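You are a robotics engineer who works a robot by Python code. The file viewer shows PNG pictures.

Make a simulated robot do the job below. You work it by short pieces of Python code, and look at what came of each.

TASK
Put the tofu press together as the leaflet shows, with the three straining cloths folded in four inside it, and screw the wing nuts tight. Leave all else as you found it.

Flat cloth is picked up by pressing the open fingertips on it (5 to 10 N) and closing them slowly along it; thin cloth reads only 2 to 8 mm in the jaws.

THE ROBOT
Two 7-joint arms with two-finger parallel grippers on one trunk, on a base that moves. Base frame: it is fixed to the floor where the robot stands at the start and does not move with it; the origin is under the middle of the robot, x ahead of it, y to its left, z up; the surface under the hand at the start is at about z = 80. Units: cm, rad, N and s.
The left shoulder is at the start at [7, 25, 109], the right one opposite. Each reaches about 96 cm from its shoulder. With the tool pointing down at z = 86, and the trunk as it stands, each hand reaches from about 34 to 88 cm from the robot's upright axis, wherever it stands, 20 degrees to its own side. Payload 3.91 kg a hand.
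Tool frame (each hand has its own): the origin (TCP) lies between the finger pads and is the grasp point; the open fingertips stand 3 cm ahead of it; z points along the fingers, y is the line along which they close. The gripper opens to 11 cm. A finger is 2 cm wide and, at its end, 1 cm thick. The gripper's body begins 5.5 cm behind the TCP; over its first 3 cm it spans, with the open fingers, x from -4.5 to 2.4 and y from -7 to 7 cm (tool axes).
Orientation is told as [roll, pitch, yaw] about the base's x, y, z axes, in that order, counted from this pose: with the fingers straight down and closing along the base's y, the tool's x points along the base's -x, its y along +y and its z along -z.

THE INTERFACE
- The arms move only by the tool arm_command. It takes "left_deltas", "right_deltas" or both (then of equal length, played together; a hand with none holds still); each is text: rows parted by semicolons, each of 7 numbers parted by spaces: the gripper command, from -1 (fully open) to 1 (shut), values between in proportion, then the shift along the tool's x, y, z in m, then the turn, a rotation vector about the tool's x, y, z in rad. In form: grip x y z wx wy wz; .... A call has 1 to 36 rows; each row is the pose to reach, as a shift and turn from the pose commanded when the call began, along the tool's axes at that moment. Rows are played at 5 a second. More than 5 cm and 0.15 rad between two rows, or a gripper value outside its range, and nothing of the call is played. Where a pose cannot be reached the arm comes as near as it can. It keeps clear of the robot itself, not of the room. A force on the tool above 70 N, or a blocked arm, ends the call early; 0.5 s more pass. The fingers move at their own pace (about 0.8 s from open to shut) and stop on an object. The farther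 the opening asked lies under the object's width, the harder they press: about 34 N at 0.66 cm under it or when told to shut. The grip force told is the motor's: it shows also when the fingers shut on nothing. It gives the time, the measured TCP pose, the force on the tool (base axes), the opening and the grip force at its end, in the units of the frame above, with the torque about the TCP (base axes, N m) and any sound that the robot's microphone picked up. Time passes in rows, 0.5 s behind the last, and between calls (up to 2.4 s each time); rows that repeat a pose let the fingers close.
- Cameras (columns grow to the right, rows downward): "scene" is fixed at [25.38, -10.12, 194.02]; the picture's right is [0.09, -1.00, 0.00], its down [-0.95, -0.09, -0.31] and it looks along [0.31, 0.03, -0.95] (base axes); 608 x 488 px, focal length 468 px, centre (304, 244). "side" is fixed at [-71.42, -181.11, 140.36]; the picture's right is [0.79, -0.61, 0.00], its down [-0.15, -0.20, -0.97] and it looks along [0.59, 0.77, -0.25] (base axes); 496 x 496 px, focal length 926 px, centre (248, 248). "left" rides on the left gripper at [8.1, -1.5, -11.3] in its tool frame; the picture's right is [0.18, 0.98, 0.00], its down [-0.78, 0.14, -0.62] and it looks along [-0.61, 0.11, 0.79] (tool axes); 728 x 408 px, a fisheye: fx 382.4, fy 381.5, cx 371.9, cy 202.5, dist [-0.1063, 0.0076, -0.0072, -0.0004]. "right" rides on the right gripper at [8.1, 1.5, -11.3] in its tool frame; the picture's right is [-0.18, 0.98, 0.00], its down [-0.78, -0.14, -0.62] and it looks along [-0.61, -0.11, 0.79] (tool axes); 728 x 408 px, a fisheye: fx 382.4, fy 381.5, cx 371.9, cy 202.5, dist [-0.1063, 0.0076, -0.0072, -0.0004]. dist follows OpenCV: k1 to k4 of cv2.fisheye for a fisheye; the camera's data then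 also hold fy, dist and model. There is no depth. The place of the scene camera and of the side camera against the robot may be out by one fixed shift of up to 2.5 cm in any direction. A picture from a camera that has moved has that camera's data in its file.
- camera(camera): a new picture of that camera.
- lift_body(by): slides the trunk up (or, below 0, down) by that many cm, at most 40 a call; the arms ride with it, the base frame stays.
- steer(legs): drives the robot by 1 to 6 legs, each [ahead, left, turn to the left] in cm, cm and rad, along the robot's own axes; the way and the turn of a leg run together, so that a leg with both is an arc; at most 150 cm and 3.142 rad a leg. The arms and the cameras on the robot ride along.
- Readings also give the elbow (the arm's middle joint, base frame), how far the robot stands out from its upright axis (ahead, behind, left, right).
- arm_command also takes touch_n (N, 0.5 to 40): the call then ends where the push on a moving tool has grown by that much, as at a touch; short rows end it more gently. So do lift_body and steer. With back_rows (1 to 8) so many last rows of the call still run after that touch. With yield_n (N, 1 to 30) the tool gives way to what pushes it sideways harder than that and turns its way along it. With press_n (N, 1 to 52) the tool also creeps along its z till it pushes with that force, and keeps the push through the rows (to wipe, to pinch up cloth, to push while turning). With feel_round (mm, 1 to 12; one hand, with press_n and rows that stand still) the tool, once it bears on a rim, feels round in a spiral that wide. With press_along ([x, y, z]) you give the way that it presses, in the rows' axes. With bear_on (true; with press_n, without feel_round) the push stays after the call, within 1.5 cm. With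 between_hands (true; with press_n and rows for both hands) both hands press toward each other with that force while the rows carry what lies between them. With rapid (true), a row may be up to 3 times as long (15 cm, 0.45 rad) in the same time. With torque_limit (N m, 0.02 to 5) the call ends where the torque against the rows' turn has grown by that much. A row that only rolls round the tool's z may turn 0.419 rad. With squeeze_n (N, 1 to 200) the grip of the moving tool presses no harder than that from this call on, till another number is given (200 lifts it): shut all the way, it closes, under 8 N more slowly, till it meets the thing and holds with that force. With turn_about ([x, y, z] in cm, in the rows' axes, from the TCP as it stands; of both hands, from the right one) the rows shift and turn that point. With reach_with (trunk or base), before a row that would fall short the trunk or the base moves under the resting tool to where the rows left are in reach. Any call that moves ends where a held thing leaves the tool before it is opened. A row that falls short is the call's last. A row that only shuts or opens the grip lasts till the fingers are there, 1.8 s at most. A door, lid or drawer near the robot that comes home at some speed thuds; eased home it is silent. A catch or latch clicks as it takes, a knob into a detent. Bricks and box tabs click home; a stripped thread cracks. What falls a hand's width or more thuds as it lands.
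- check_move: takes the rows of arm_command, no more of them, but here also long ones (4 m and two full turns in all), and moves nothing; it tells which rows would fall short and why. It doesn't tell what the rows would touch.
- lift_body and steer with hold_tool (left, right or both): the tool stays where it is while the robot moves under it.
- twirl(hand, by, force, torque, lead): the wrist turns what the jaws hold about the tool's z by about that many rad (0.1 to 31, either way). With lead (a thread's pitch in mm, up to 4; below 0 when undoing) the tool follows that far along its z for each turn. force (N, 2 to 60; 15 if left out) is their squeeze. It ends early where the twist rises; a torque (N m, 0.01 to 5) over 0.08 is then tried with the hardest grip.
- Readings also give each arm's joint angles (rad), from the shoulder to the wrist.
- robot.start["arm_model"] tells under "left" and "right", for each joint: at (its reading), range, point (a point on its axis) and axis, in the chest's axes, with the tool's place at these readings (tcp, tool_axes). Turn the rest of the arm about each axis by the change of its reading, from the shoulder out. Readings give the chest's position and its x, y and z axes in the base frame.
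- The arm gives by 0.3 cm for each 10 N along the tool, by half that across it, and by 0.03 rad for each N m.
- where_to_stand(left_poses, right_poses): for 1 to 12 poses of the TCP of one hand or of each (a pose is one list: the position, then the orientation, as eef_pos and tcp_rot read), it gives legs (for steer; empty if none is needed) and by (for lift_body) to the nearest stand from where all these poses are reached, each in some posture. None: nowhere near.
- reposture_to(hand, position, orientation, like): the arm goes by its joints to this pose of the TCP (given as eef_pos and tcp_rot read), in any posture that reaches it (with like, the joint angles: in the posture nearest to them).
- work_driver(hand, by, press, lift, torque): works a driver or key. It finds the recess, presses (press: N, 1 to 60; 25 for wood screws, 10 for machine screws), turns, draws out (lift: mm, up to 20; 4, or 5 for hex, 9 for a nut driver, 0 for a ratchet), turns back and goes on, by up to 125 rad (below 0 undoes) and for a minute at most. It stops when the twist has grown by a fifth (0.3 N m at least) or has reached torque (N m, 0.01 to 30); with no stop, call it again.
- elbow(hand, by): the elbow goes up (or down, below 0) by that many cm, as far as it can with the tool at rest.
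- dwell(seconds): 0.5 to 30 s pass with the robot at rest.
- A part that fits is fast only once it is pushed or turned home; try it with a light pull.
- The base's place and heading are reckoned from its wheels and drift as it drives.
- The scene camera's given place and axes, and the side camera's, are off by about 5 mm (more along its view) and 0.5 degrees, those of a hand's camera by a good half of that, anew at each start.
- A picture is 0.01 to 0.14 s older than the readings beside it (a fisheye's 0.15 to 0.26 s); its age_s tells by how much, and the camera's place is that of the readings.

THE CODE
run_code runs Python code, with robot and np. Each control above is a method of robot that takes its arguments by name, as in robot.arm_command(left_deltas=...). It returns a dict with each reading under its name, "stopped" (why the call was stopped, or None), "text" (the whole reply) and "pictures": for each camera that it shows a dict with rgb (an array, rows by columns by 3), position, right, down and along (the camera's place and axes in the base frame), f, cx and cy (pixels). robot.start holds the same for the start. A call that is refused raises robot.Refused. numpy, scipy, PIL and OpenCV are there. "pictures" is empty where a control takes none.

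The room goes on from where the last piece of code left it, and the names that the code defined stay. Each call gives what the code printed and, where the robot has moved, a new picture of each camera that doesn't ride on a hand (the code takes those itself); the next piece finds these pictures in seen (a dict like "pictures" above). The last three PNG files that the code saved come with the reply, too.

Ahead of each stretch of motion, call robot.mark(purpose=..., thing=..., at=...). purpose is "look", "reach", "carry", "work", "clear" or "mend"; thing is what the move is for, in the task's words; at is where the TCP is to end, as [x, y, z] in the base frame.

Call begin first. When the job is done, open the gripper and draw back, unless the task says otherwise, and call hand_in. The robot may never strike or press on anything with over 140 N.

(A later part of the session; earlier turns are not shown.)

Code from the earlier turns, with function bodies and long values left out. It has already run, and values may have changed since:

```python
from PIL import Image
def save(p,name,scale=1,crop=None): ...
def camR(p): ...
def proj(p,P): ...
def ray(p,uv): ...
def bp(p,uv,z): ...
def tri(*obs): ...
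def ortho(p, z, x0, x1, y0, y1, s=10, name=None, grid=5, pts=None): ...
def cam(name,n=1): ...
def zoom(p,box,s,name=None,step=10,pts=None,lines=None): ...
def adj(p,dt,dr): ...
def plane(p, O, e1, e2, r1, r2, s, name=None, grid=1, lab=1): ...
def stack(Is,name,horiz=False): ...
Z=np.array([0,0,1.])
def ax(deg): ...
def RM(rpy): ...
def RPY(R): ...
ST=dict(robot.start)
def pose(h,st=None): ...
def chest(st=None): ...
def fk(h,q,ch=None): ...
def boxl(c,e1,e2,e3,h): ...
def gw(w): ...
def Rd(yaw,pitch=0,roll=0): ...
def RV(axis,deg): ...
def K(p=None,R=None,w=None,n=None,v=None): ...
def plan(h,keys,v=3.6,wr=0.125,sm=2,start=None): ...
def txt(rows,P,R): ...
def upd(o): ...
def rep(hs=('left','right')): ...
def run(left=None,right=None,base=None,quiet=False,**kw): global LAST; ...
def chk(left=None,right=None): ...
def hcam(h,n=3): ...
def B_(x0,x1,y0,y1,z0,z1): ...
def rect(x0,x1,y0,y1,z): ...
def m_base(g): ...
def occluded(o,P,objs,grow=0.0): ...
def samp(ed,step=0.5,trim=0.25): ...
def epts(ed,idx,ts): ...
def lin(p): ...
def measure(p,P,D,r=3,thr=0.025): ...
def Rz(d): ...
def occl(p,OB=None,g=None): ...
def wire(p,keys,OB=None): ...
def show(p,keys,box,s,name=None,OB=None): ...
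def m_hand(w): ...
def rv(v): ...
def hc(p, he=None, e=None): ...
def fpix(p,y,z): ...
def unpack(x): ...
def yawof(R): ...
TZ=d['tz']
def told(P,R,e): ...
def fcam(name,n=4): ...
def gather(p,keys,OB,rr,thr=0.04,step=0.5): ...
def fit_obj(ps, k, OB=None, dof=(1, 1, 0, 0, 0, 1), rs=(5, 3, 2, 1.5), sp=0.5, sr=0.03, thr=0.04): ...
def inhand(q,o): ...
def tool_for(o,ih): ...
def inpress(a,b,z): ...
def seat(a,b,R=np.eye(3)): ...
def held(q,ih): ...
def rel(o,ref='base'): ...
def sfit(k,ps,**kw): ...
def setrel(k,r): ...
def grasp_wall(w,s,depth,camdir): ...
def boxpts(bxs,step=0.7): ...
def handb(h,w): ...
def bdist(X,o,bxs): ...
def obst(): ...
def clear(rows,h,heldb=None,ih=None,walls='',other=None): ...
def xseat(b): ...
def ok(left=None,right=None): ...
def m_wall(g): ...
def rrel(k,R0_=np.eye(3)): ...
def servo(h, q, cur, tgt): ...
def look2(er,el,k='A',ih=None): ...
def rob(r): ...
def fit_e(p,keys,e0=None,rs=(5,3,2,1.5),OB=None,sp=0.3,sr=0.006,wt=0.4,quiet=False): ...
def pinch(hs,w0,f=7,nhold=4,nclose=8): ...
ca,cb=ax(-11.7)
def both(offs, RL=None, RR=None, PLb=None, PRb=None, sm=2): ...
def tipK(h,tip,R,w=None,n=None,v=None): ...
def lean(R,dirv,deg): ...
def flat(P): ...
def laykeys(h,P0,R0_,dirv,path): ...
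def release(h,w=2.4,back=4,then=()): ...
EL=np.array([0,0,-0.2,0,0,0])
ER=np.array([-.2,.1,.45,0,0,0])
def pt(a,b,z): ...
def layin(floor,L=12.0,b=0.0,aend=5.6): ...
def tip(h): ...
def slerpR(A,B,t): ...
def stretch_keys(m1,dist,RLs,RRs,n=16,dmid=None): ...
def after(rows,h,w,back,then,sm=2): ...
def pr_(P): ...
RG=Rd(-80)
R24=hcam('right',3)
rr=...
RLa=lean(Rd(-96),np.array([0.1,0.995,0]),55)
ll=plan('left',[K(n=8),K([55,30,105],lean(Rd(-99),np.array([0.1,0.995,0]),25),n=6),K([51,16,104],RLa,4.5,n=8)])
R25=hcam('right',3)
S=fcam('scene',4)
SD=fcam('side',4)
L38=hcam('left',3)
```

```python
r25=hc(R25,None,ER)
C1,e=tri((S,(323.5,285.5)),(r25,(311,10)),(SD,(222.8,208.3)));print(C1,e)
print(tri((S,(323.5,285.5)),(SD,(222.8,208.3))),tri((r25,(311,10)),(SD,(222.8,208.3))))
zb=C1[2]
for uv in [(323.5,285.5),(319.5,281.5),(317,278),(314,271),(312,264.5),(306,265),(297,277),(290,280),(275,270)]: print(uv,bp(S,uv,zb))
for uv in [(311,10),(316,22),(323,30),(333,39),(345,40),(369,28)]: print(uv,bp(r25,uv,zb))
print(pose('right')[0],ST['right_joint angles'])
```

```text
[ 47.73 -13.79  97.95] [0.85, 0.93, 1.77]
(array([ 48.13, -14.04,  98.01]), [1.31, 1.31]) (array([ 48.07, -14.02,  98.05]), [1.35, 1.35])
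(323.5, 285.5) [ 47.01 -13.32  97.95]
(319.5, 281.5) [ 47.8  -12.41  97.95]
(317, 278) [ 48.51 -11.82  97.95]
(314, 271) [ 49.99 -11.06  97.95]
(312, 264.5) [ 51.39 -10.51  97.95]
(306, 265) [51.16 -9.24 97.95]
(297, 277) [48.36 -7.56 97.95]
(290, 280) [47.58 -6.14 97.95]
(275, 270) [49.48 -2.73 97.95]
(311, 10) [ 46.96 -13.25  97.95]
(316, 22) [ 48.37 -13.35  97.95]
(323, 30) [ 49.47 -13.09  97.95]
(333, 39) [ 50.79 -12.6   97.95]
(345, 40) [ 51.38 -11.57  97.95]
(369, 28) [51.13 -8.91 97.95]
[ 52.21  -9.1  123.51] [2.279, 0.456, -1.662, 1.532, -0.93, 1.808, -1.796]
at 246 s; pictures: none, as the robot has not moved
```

```python
C1,e=tri((S,(323.5,285.5)),(r25,(311,10)),(SD,(210,210.3)));print(C1,e)
rr=plan('right',[K([54.5,-9,125.2],Rd(-107.5),n=15)],sm=4)
dv=np.array([0.03,1,0]);dv/=np.linalg.norm(dv)
RLg=lean(Rd(-91.7),dv,80)
ll=plan('left',[K(n=6),K([51.0,8.0,103.2],RLg,3.2,n=11)])
print(len(rr),len(ll),ok(ll,rr));clear(ll,'left',walls='ABCD',other=rr)
robot.mark(purpose='reach',thing='green straining cloth',at=[float(v) for v in ll[-1][0]])
run(left=ll,right=rr)
```

```text
[ 46.92 -13.25  97.9 ] [0.13, 0.05, 0.18]
19 19 True
{'hand-posts': (4.3, 14)}
["left joints allow a turn about the tool's z of: [2.269, -4.363]", "right joints allow a turn about the tool's z of: [3.665, -2.793]"]
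t 250.0 rows 19
left p [ 50.94   8.02 103.33] rpy [  1.3 -80.  -92.9] F [1.0, 0.1, 0.2] T [0.03, 0.01, -0.15] w 3.2 gf 0.1 q [ 1.24  0.97 -1.23  2.03  2.51 -0.66 -1.09]
right p [ 54.49  -8.95 125.18] rpy [   0.5   -0.3 -107. ] F [0.3, 0.3, 0.1] T [-0.03, 0.04, 0.03] w 0.2 gf 33.9 q [ 2.49  0.36 -1.99  1.43 -0.75  1.68 -0.35]
at 250 s; pictures: scene, side
```

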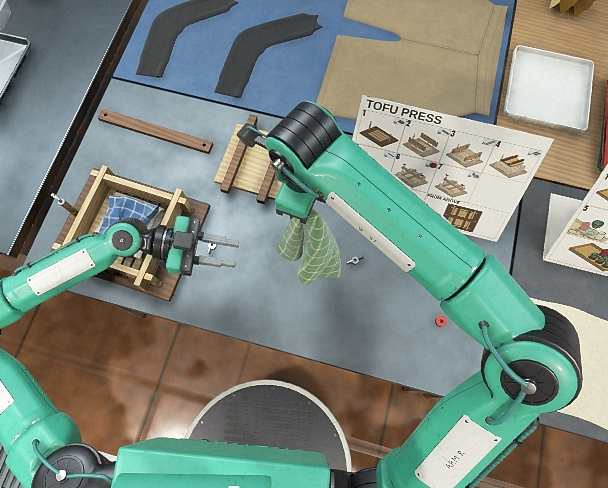

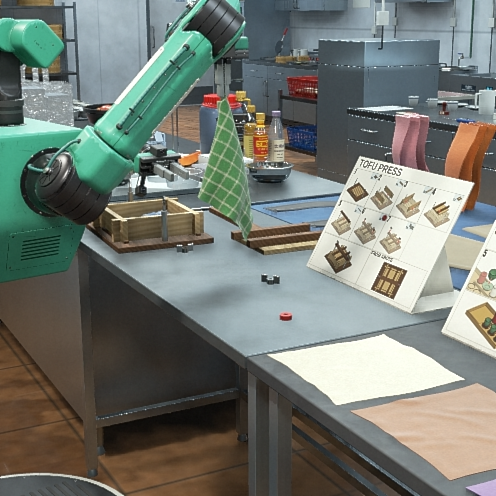

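```python
L39=hcam('left',3);R26=hcam('right',3);S=fcam('scene',4);SD=fcam('side',4)
zoom(L39,(220,0,520,300),3.2,'a.png',20)
zoom(R26,(270,0,460,190),5,'b.png',10)
stack([zoom(S,(230,180,370,300),6,None,10),zoom(SD,(160,90,270,250),4.5,None,10)],'c.png',True)
```

```text
at 252 s; pictures: a.png, b.png, c.png
```

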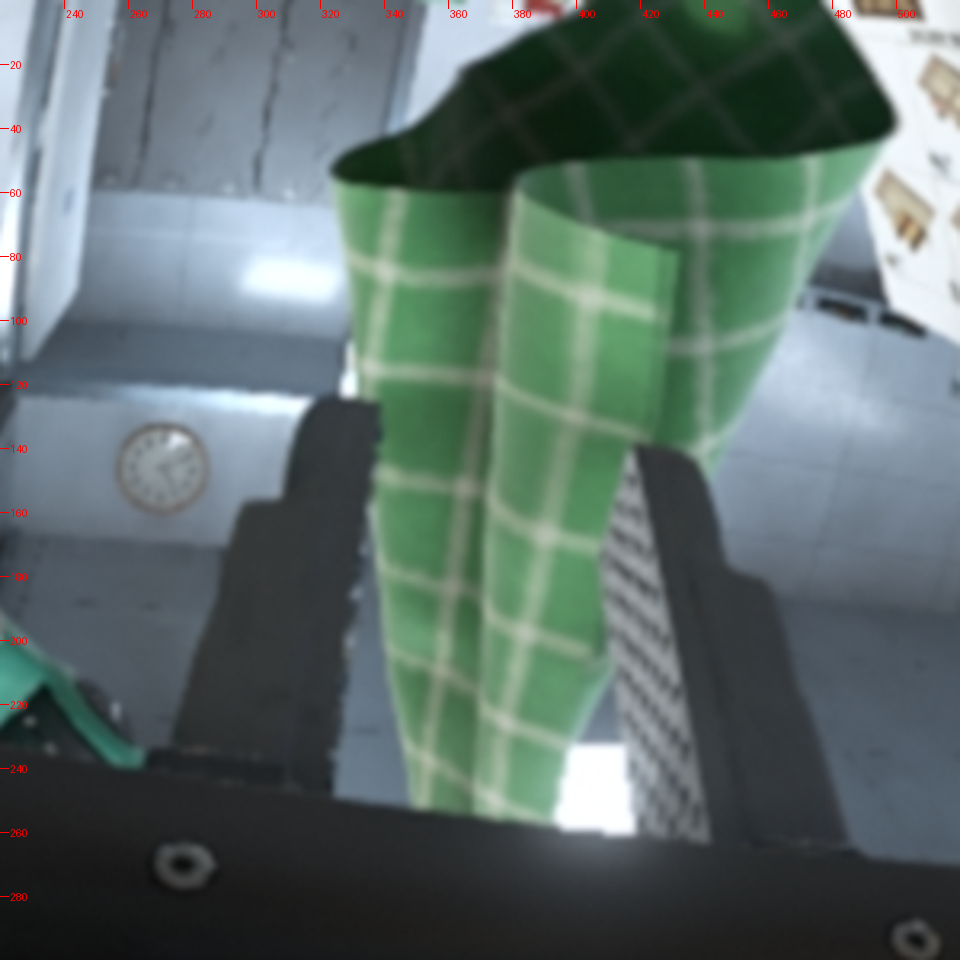

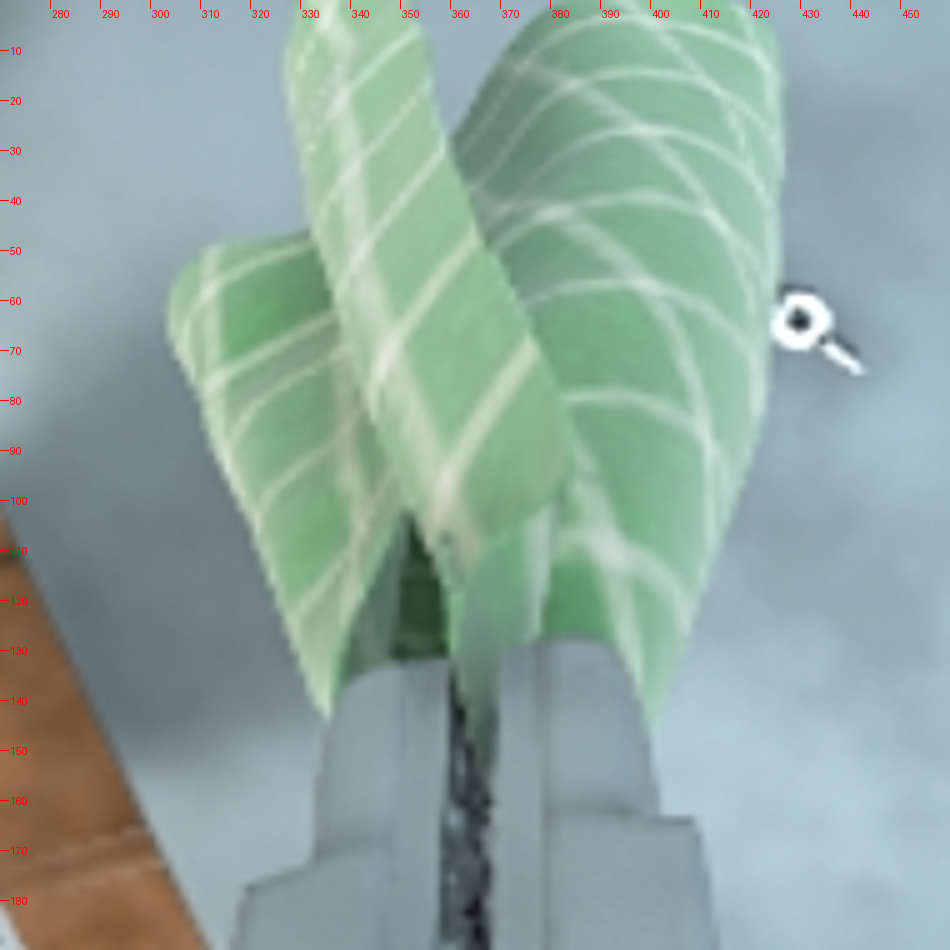

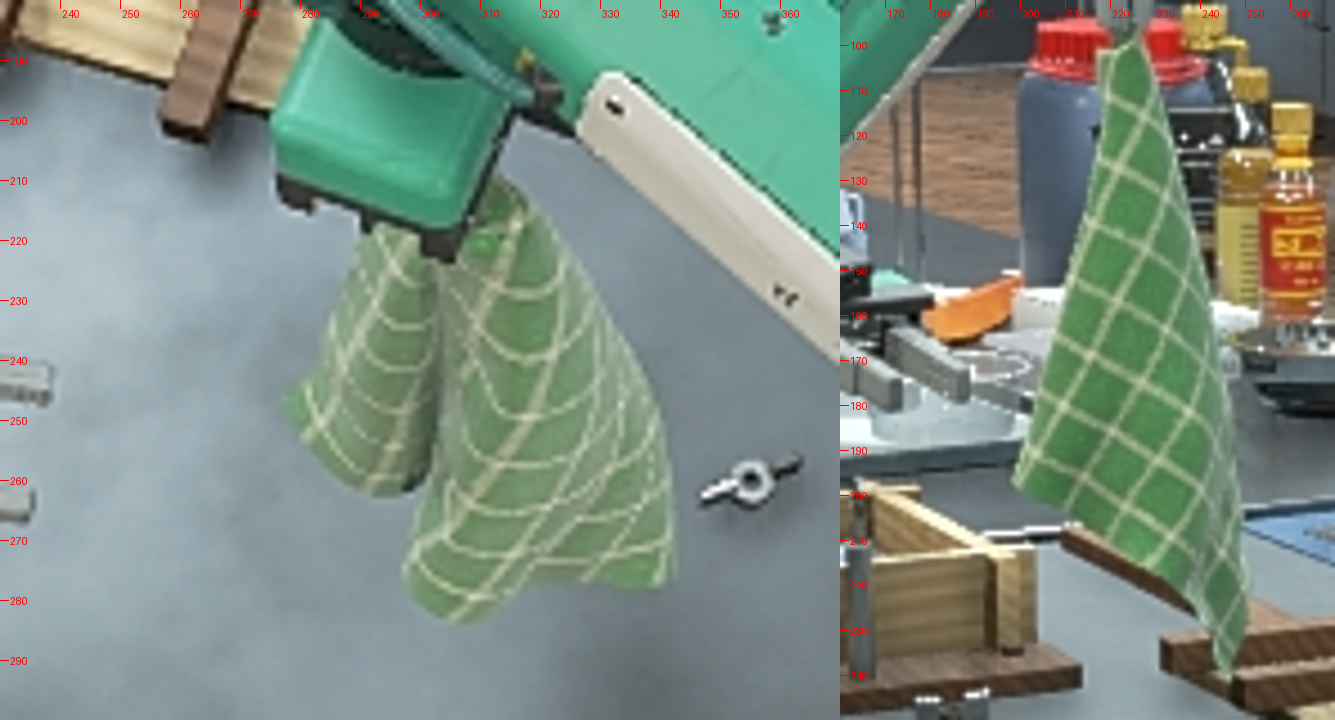

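```python
L40=hcam('left',3);S2=fcam('scene',4)
print(np.abs(np.asarray(L40['rgb'],float)-np.asarray(L39['rgb'],float))[20:250,320:500].mean(),ST['time'])
zoom(L40,(300,0,520,200),4.5,'a.png',10)
zoom(S2,(260,210,350,290),10,'b.png',10)
l40=hc(L40,None,EL)
print(tri((l40,(431.5,79)),(S2,(276.8,247.3))))
```

```text
2.24366344605475 250.0
(array([54.04, -2.74, 99.97]), [0.08, 0.08])
at 252 s; pictures: a.png, b.png
```

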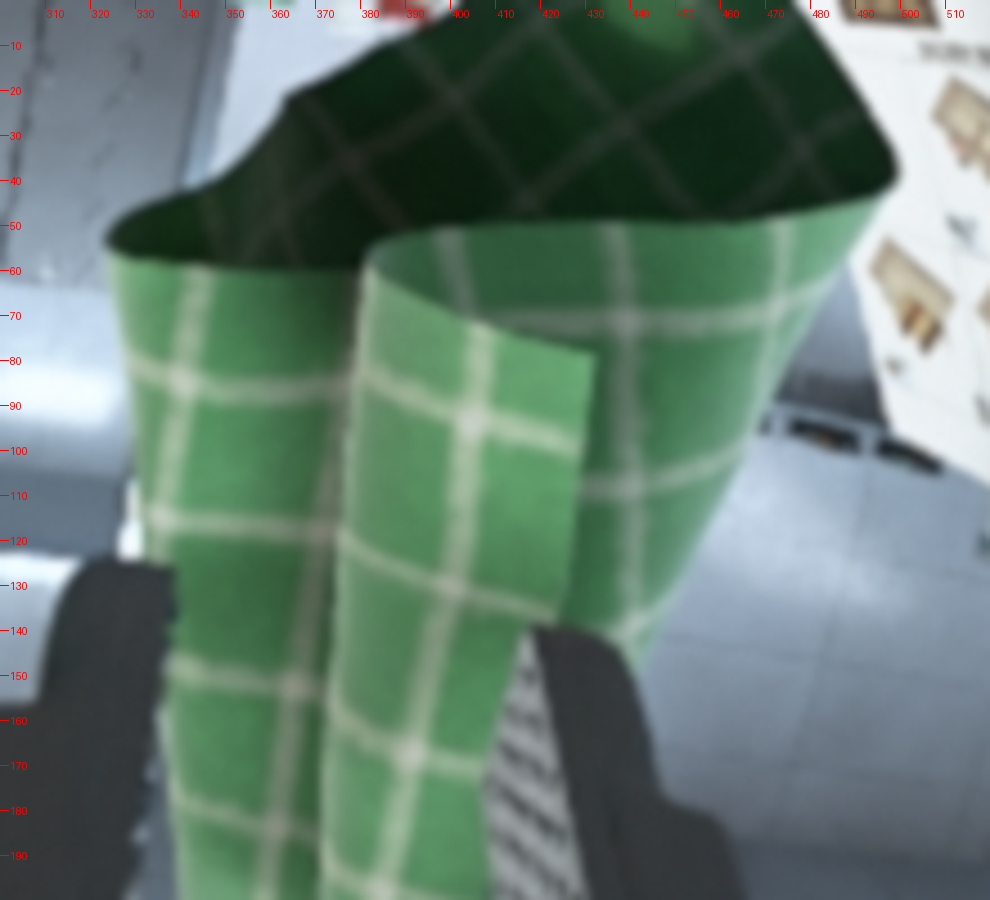

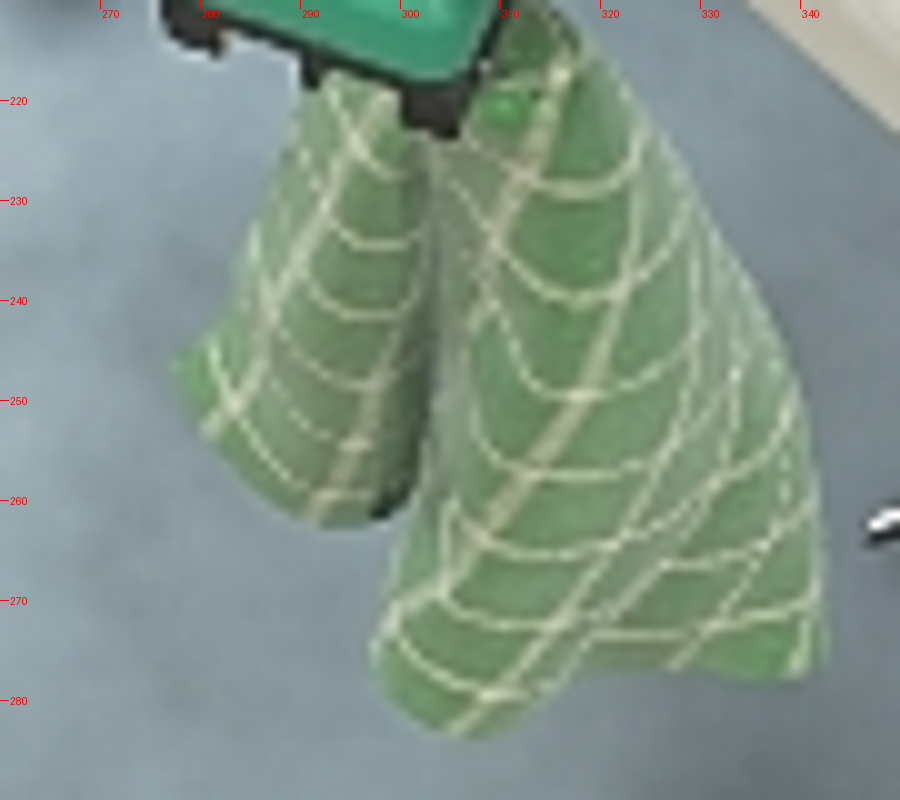

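```python
for uv in [(276.8,247.3),(280.8,253.6),(285,258.5),(291.5,262.3),(298,261.5),(301,257)]: print(uv,bp(S2,uv,99.95))
rr=plan('right',[K([54.5,-9,125.2],Rd(-65),n=10)],sm=4)
ll=plan('left',[K([50.6,4.0,102.3],RLg,3.0,n=10)],sm=4)
print(len(rr),len(ll),ok(ll,rr));clear(ll,'left',walls='ABCD',other=rr)
robot.mark(purpose='reach',thing='green straining cloth',at=[float(v) for v in ll[-1][0]])
run(left=ll,right=rr)
```

```text
(276.8, 247.3) [53.96 -2.76 99.95]
(280.8, 253.6) [52.64 -3.75 99.95]
(285, 258.5) [51.65 -4.75 99.95]
(291.5, 262.3) [50.94 -6.19 99.95]
(298, 261.5) [51.23 -7.54 99.95]
(301, 257) [52.27 -8.08 99.95]
14 14 True
{'hand-posts': (4.4, 0)}
["left joints allow a turn about the tool's z of: [2.269, -4.363]", "right joints allow a turn about the tool's z of: [4.363, -2.094]"]
t 255.2 rows 14
left p [ 50.65   3.99 102.26] rpy [  0.7 -80.  -92.3] F [1.0, 0.0, 0.1] T [0.02, 0.01, -0.14] w 2.9 gf 0.1 q [ 1.26  0.88 -1.28  2.04  2.43 -0.57 -1.03]
right p [ 54.53  -9.04 125.2 ] rpy [ -0.3   0.3 -65.2] F [0.3, 0.1, -0.2] T [0.0, 0.04, -0.02] w 0.2 gf 34.2 q [ 2.39  0.39 -1.84  1.42 -0.84  1.76 -1.01]
at 255 s; pictures: scene, side
```

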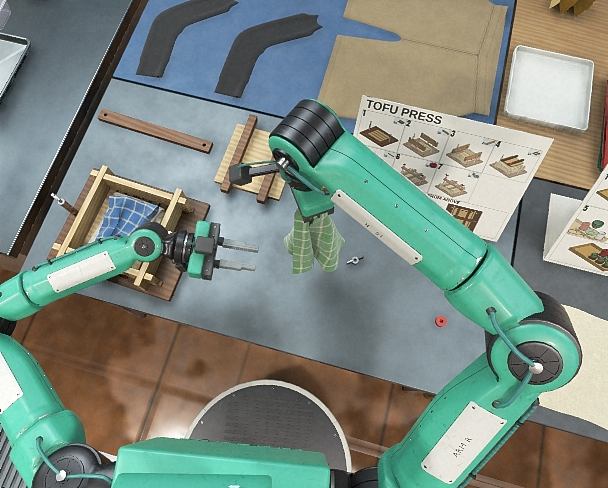

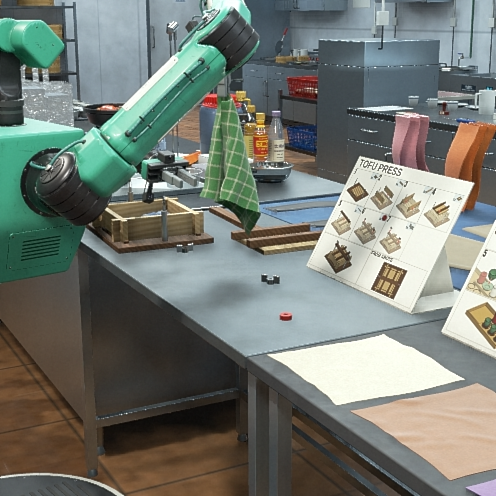

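```python
L41=hcam('left',3);S2=fcam('scene',4)
zoom(L41,(260,0,500,240),4,'a.png',10)
zoom(S2,(230,205,350,295),8,'b.png',10)
```

```text
at 257 s; pictures: a.png, b.png
```

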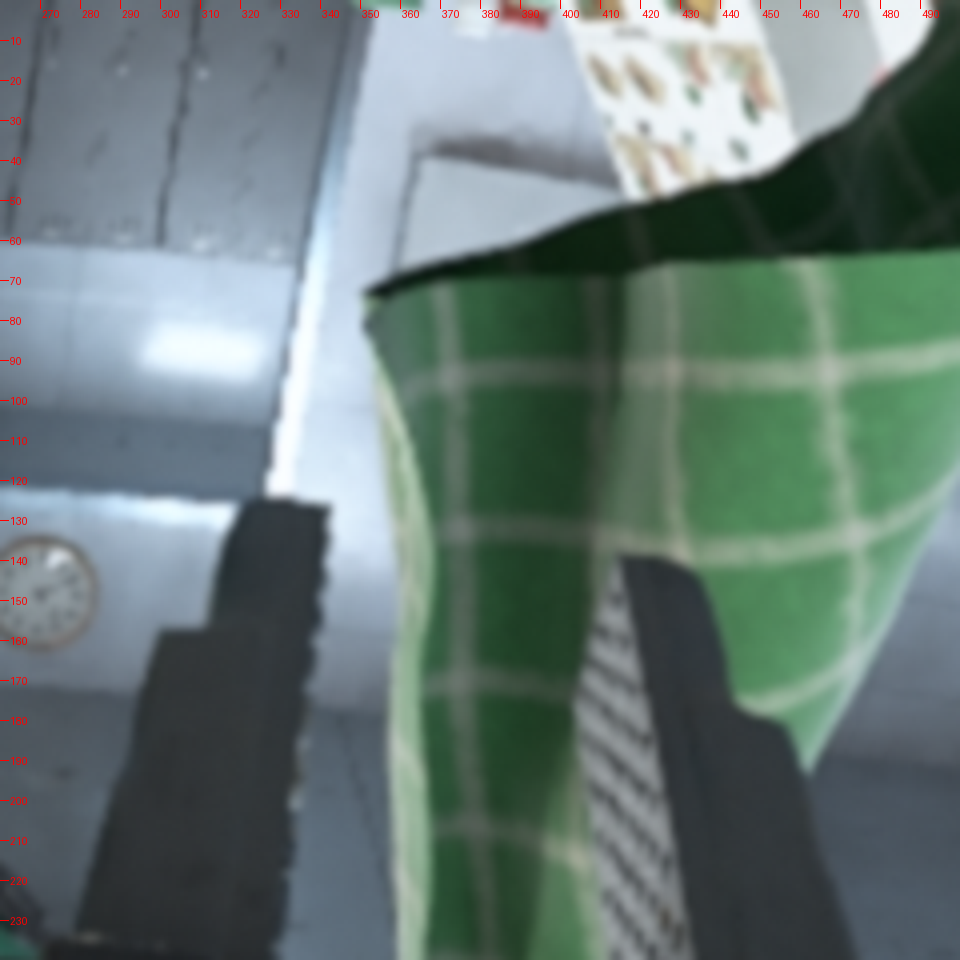

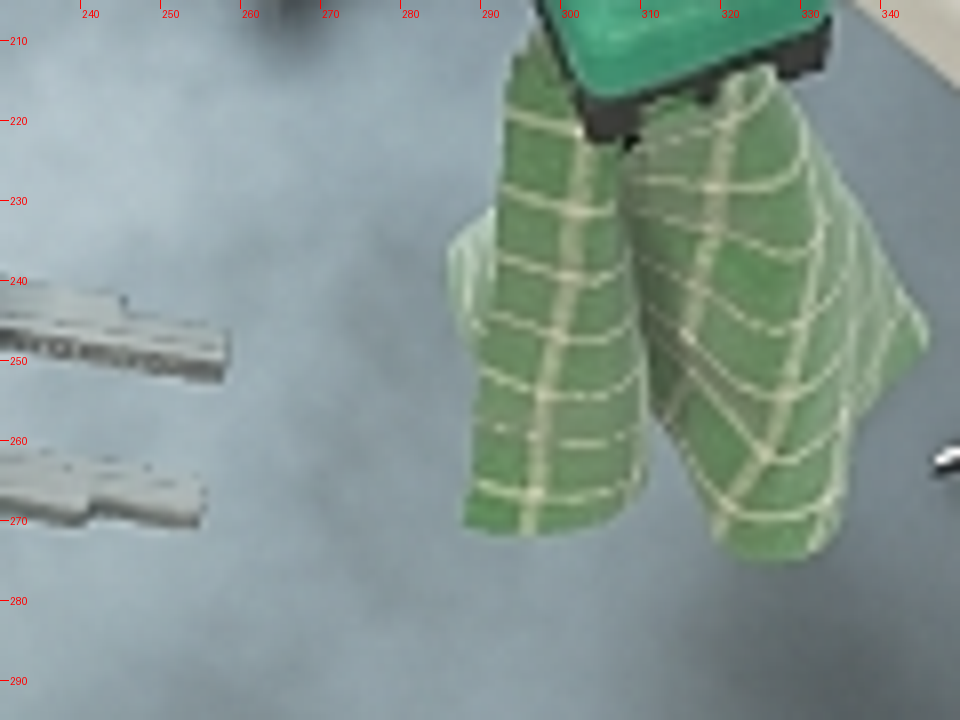

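```python
l41=hc(L41,None,EL)
C1,e=tri((l41,(350.5,81)),(S2,(287.7,270.7)));print(C1,e)
for uv in [(287.7,270.7),(296,272),(302,271),(307,268.5),(310,262)]: print(uv,bp(S2,uv,C1[2]))
for uv,dz in [((289.2,265.2),1.7),((290,258),4.5)]: print(uv,bp(S2,uv,C1[2]+dz))
P,R=pose('left');print(proj(S2,P+3*R[:,2]+1.45*R[:,1]),proj(S2,P+3*R[:,2]-1.45*R[:,1]))
```

```text
[48.98 -5.57 99.86] [0.09, 0.09]
(287.7, 270.7) [49.07 -5.57 99.86]
(296, 272) [48.95 -7.33 99.86]
(302, 271) [49.27 -8.56 99.86]
(307, 268.5) [49.9  -9.56 99.86]
(310, 262) [ 51.37 -10.07  99.86]
(289.2, 265.2) [ 49.83  -5.87 101.56]
(290, 258) [ 50.59  -6.05 104.36]
[257.4  252.11] [255.34 265.48]
at 257 s; pictures: none, as the robot has not moved
```

```python
Pg=np.array([49.74,-5.25,101.97])
ll=plan('left',[K(Pg-5*RLg[:,2],RLg,2.8,n=2.5),K(Pg,RLg,2.8,n=3.5)],sm=2)
ll+=[(Pg,RLg,1.0)]*4
print(ok(ll));clear(ll,'left',walls='ABCD')
robot.mark(purpose='reach',thing='green straining cloth',at=[float(v) for v in Pg])
run(left=ll)
L42=hcam('left',3);S2=fcam('scene',4)
zoom(L42,(240,0,520,280),3.4,'a.png',20)
zoom(S2,(230,205,350,295),8,'b.png',10)
```

```text
True
{}
["left joints allow a turn about the tool's z of: [2.443, -4.363]"]
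t 259.6 rows 12
left p [ 49.75  -5.3  101.99] rpy [ -1.1 -80.1 -90.7] F [1.0, 0.1, 0.3] T [0.06, 0.01, -0.14] w 0.18 gf 33.7 q [ 1.39  0.68 -1.45  2.01  2.3  -0.37 -0.87]
at 260 s; pictures: scene, side, a.png, b.png
```

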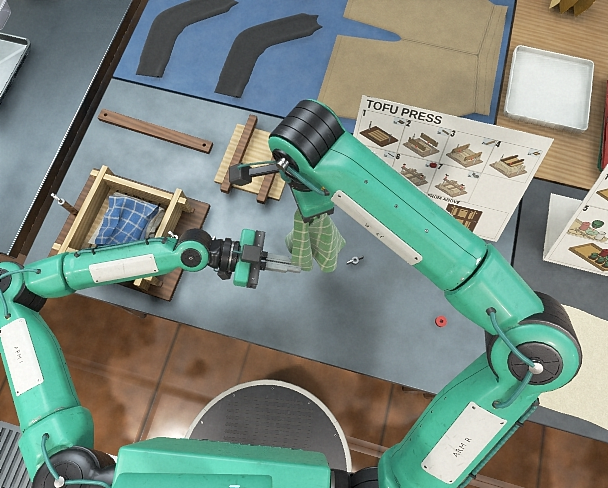

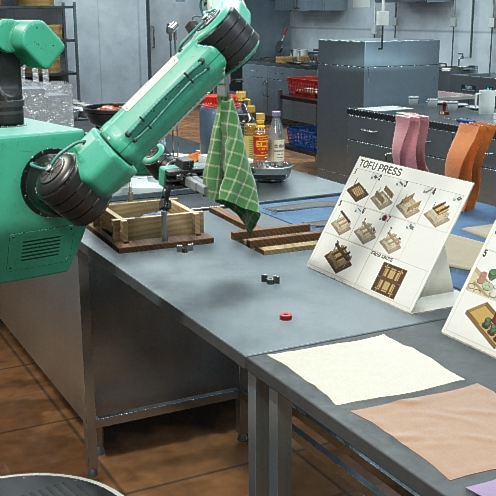

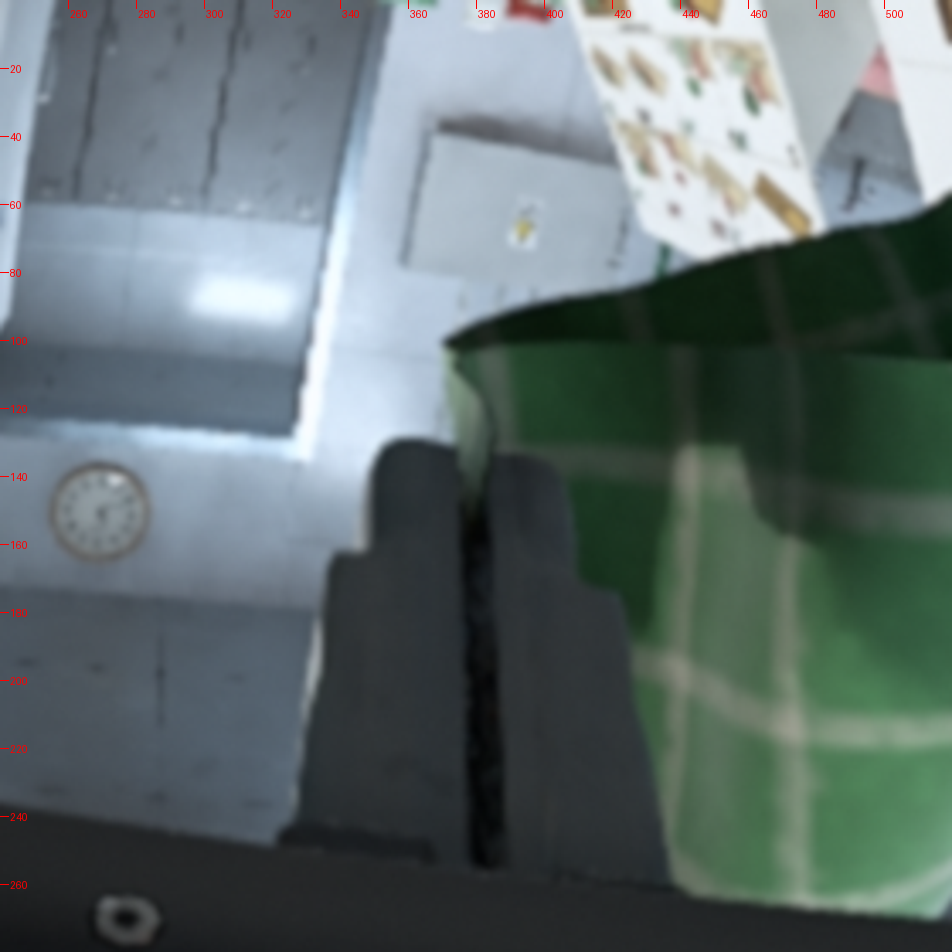

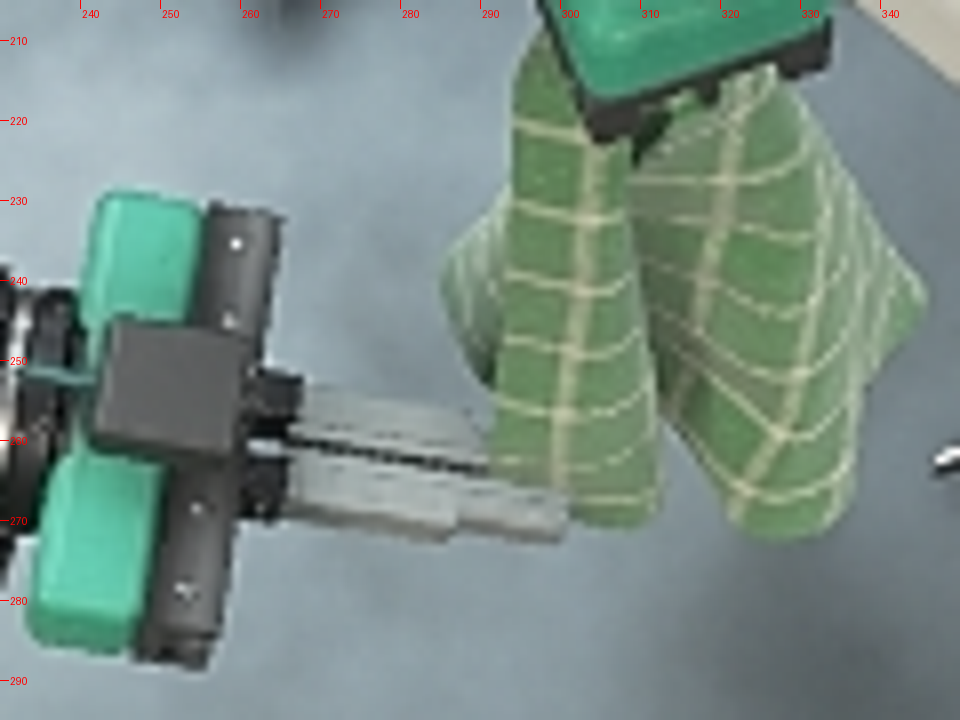

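```python
print(np.linalg.norm(tip('left')-tip('right')))
RLs=lean(Rd(-101.7),cb,14); RRs=lean(Rd(-13),-cb,8)
ll,rr=stretch_keys(np.array([64.5,-4.1,31.0]),21.3,RLs,RRs,n=16,dmid=20.3)
print(len(ll),ok(ll,rr));clear(ll,'left',walls='ABCD',other=rr);clear(rr,'right')
robot.mark(purpose='work',thing='green straining cloth',at=[float(v) for v in ll[-1][0]])
run(left=ll,right=rr)
L43=hcam('left',3);R27=hcam('right',3);S=fcam('scene',3);SD=fcam('side',3)
stack([Image.fromarray(np.asarray(p['rgb']).astype(np.uint8)) for p in (L43,R27)],'a.png')
zoom(SD,(180,90,340,290),5,'c.png',20)
```

```text
21.868172228427014
18 True
{}
{}
["left joints allow a turn about the tool's z of: [2.094, -4.189]", "right joints allow a turn about the tool's z of: [5.411, -1.047]"]
t 263.8 rows 18
left p [ 66.85   6.95 114.42] rpy [  -0.1  -14.2 -101.9] F [-0.1, -2.4, -0.6] T [0.08, 0.07, 0.02] w 0.18 gf 33.8 q [ 2.02  0.35 -1.7   1.18  2.15 -1.61 -0.93]
right p [ 62.29 -14.91 113.9 ] rpy [  8.2   0.2 -13.1] F [1.2, 1.6, 0.4] T [0.08, 0.07, -0.05] w 0.2 gf 34.2 q [ 2.11  0.57 -1.75  1.48 -1.07  1.6  -2.01]
at 266 s; pictures: scene, side, a.png, c.png
```

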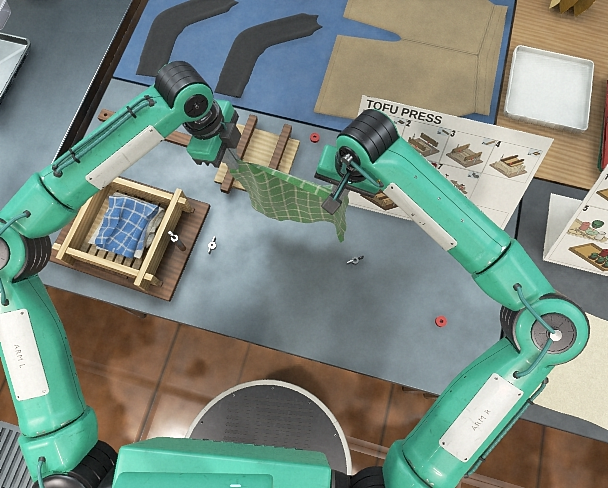

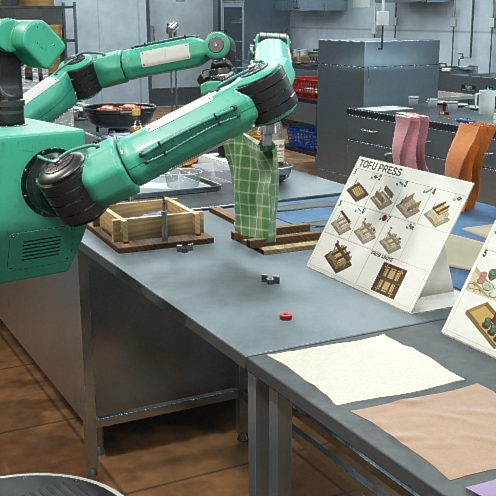

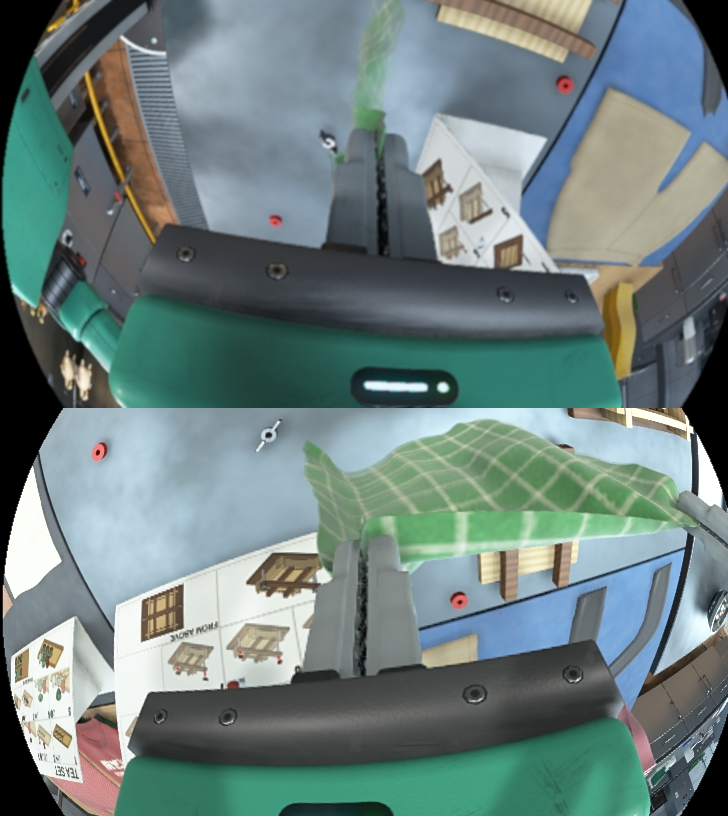

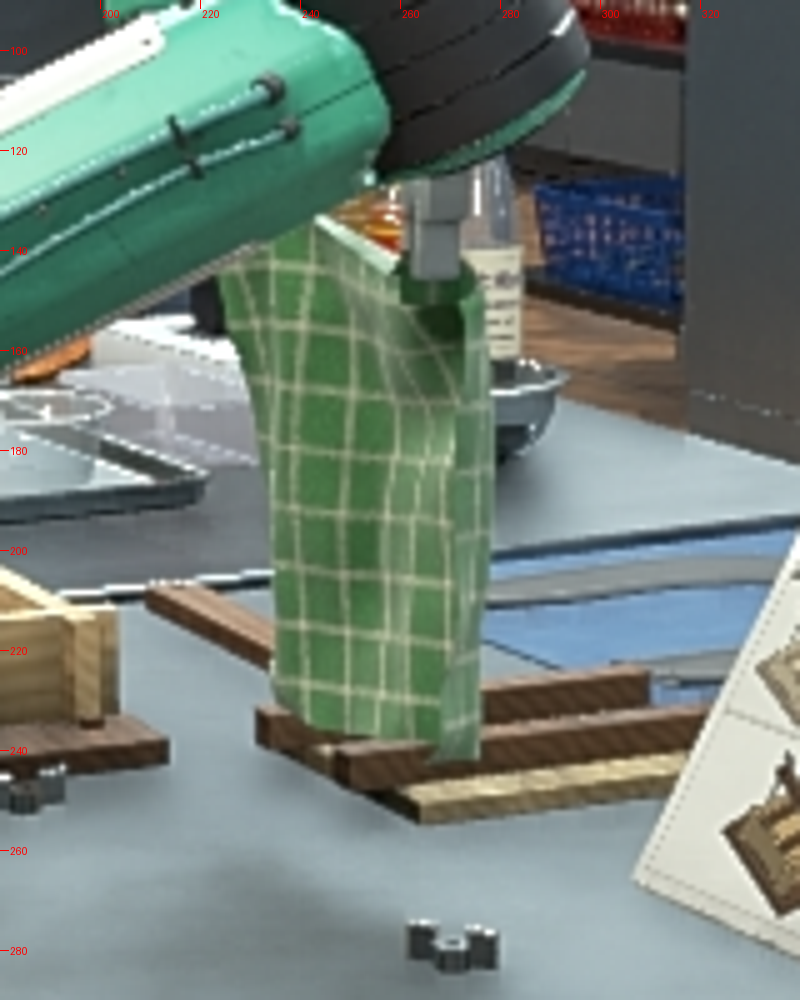

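```python
zoom(S,(215,140,365,260),7,'a.png',10)
print(tri((hc(R27,None,ER),(304,34)),(S,(343,241)),(SD,(276,242))))
print(tip('left'),tip('right'))
Image.fromarray(np.asarray(L43['rgb']).astype(np.uint8)).crop((300,0,460,180)).resize((800,900),Image.BICUBIC).save('b.png')
```

```text
(array([ 60.65, -17.6 ,  88.88]), [1.01, 0.42, 1.42])
[66.69  6.23 31.03] [ 62.38 -14.49  31.05]
at 266 s; pictures: a.png, b.png
```

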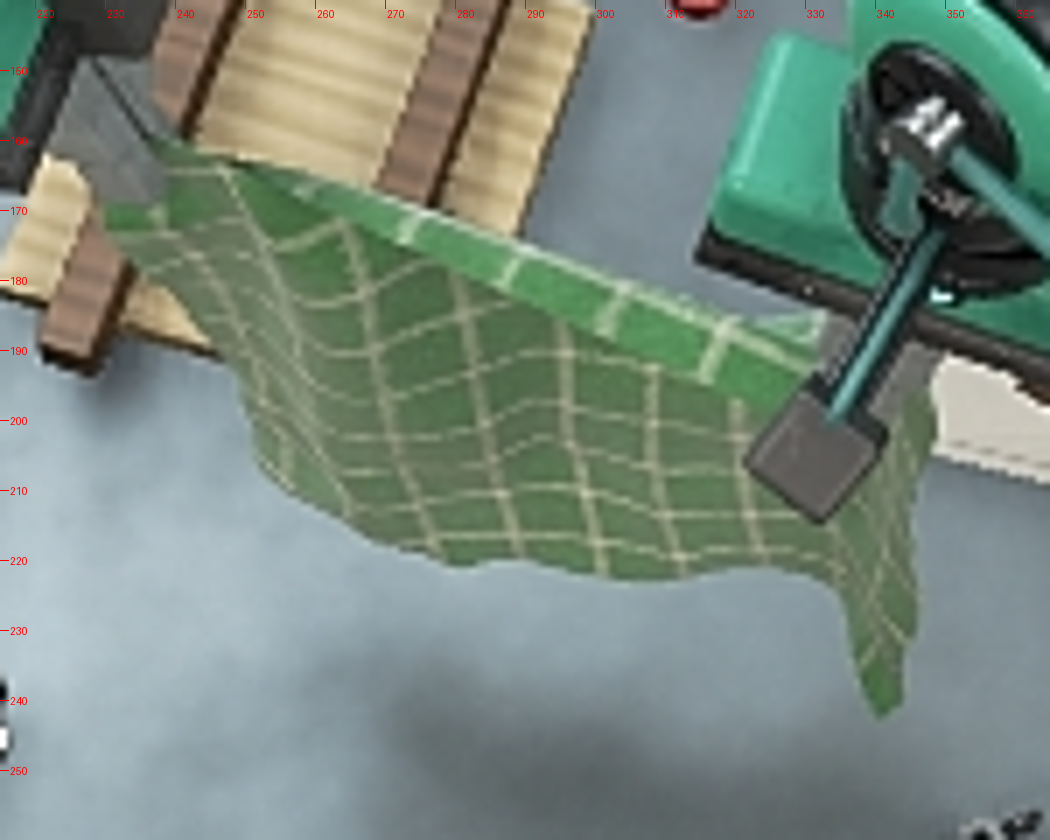

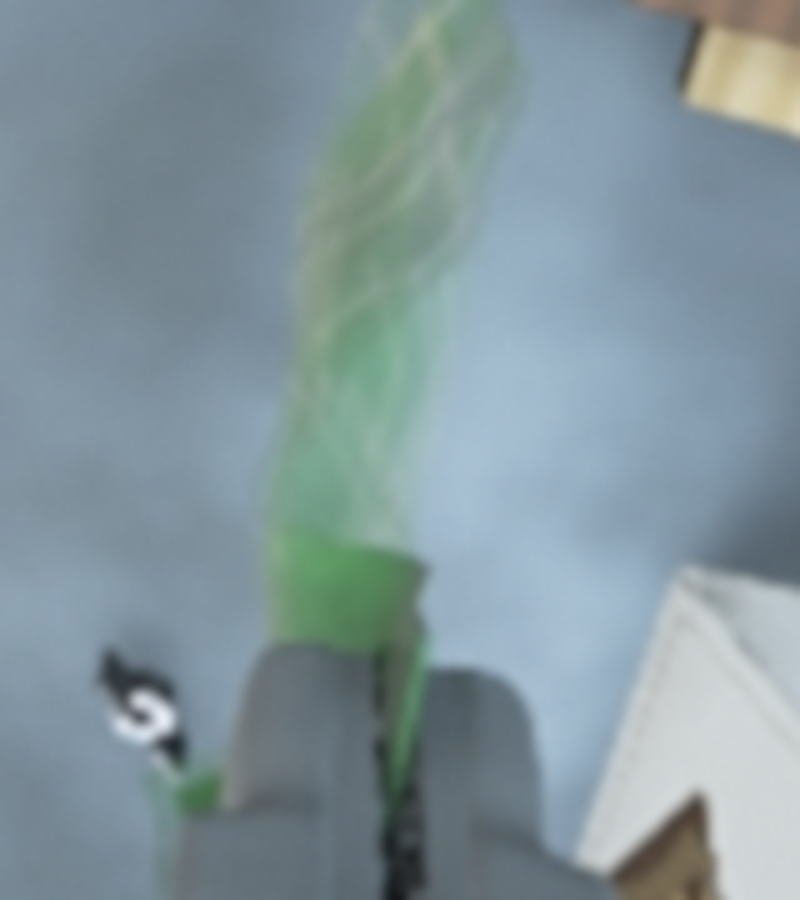

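```python
R27=hcam('right',3);S=fcam('scene',4);SD=fcam('side',4);L43=hcam('left',3)
zoom(S,(215,140,365,260),7,'a.png',10)
zoom(R27,(280,0,720,180),3,'b.png',20)
zoom(SD,(210,120,300,260),7,'c.png',10)
```

```text
at 266 s; pictures: a.png, b.png, c.png
```

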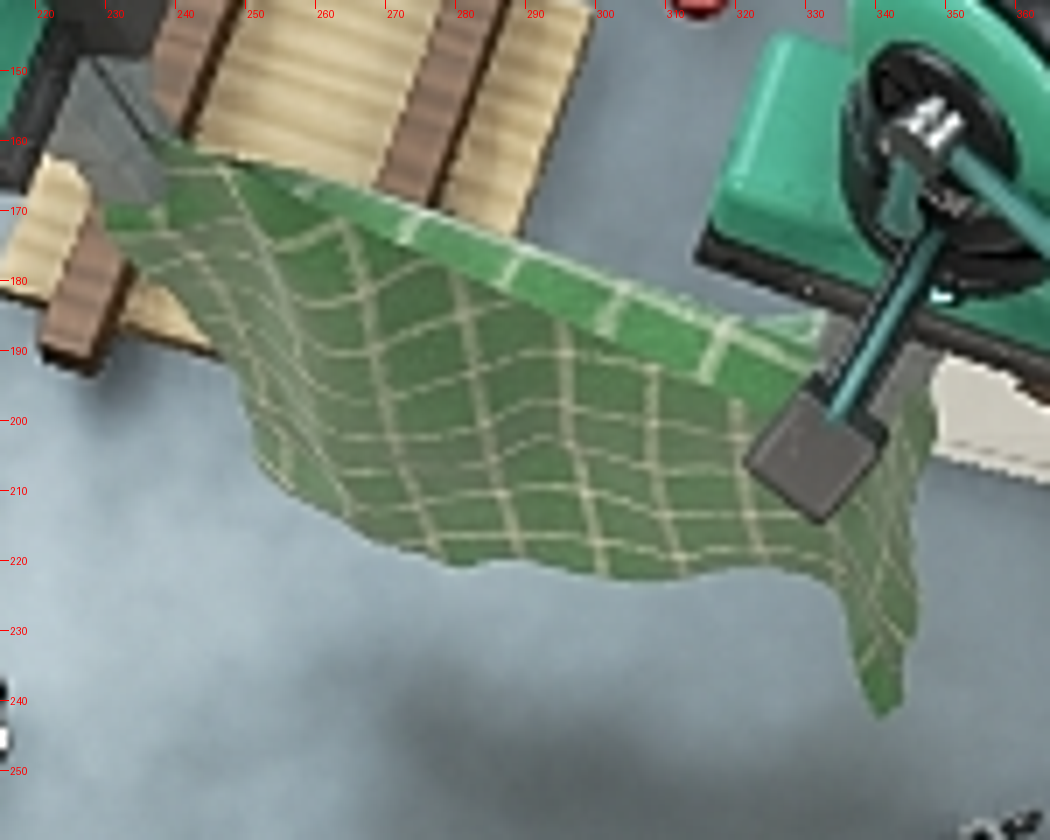

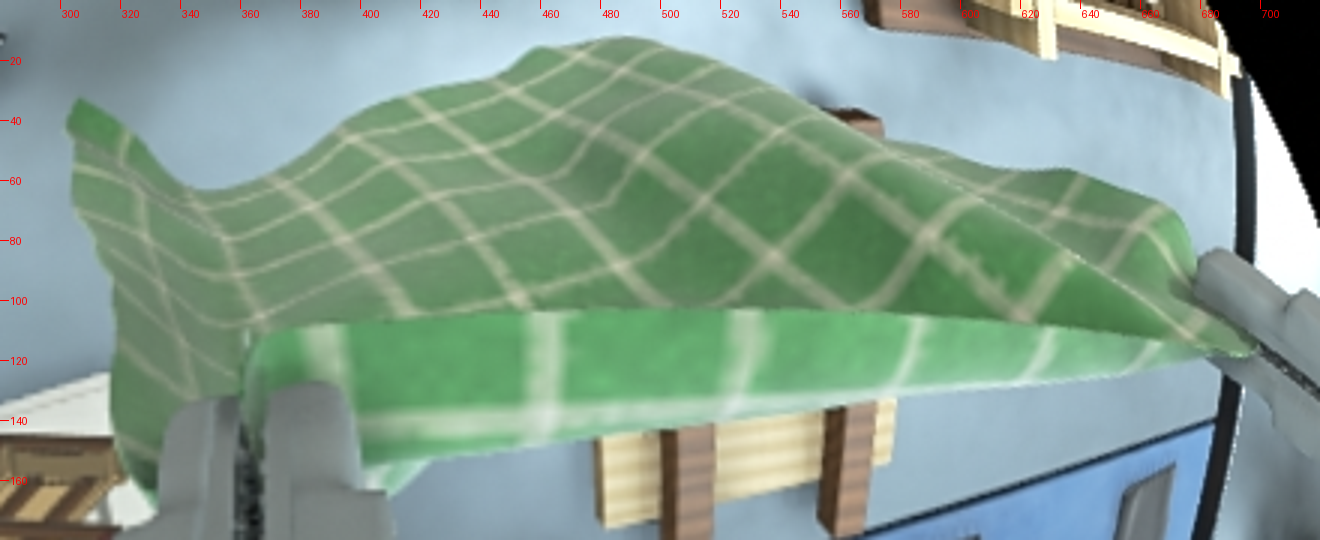

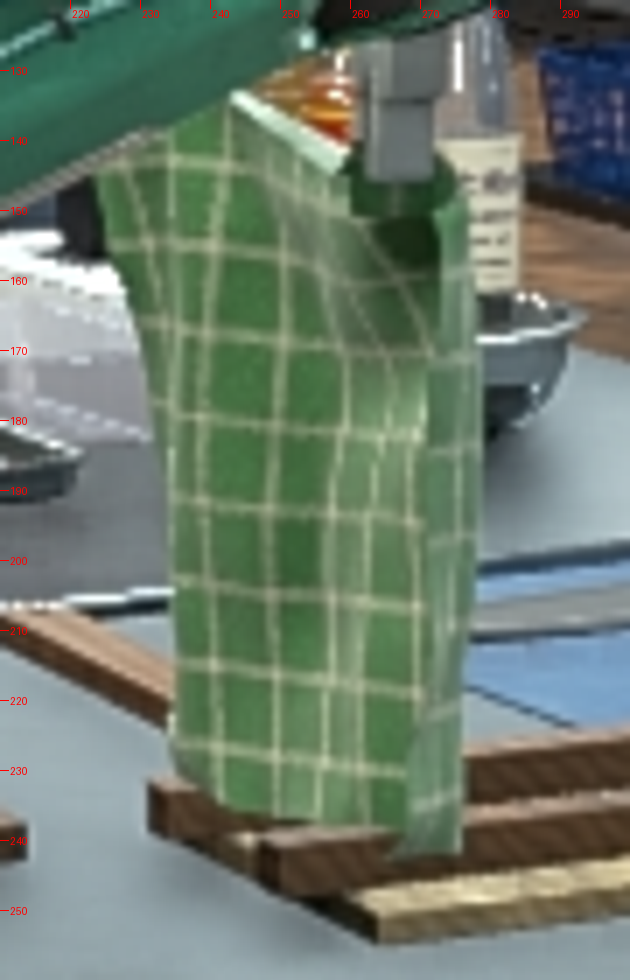

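```python
tl,tr=tip('left'),tip('right')
path=[(-2,26.0,0,3),(1.5,22,2,2.5),(8,16,8,3.5),(16,8.8,18,4),(22,3.2,27,3.2),(24.6,0.8,30,2)]
def lk(h,t0,R0,Rend,sc,zend,sh):
    ks=[]
    for i,(s,z,t,n) in enumerate(path):
        R=slerpR(R0,Rend,min(1,(i+1)/4))
        ks.append(tipK(h,flat(t0)+cb*sh-ca*s+Z*(zend if i==len(path)-1 else z),lean(R,-ca,t*sc),n=n))
    return ks
ll=plan('left',lk('left',tl,pose('left')[1],lean(Rd(-101.7),cb,6),1.0,0.8,0.9))
rr=plan('right',lk('right',tr,pose('right')[1],Rd(-11.7),0.0,0.45,1.1))
print(len(ll),ok(ll,rr));clear(ll,'left',walls='ABCD',other=rr);clear(rr,'right')
robot.mark(purpose='work',thing='green straining cloth',at=[float(v) for v in ll[-1][0]])
run(left=ll,right=rr)
R28=hcam('right',3);S=fcam('scene',4);L44=hcam('left',3)
ortho(S,TZ+0.2,33,73,-25,22,s=20,name='a.png',grid=5)
stack([Image.fromarray(np.asarray(p['rgb']).astype(np.uint8)) for p in (L44,R28)],'b.png')
```

```text
21 True
{'hand-table': (0.4, 20)}
{'hand-table': (0.0, 20)}
["left joints allow a turn about the tool's z of: [3.665, -4.014]", "right joints allow a turn about the tool's z of: [4.189, -1.745]"]
t 270.9 rows 21
left p [41.41 12.83 83.8 ] rpy [  30.1   -4.8 -104.6] F [0.0, 0.3, -1.2] T [-0.07, -0.04, -0.02] w 0.18 gf 34.2 q [ 1.76  0.74 -2.11  2.51  0.74 -1.17  0.19]
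right p [38.54 -8.58 83.3 ] rpy [ -0.2   0.  -11.2] F [0.3, -0.1, 0.0] T [0.03, 0.04, -0.01] w 0.2 gf 33.8 q [ 1.83  0.49 -2.04  2.28 -1.63  1.17 -1.2 ]
at 271 s; pictures: scene, side, a.png, b.png
```

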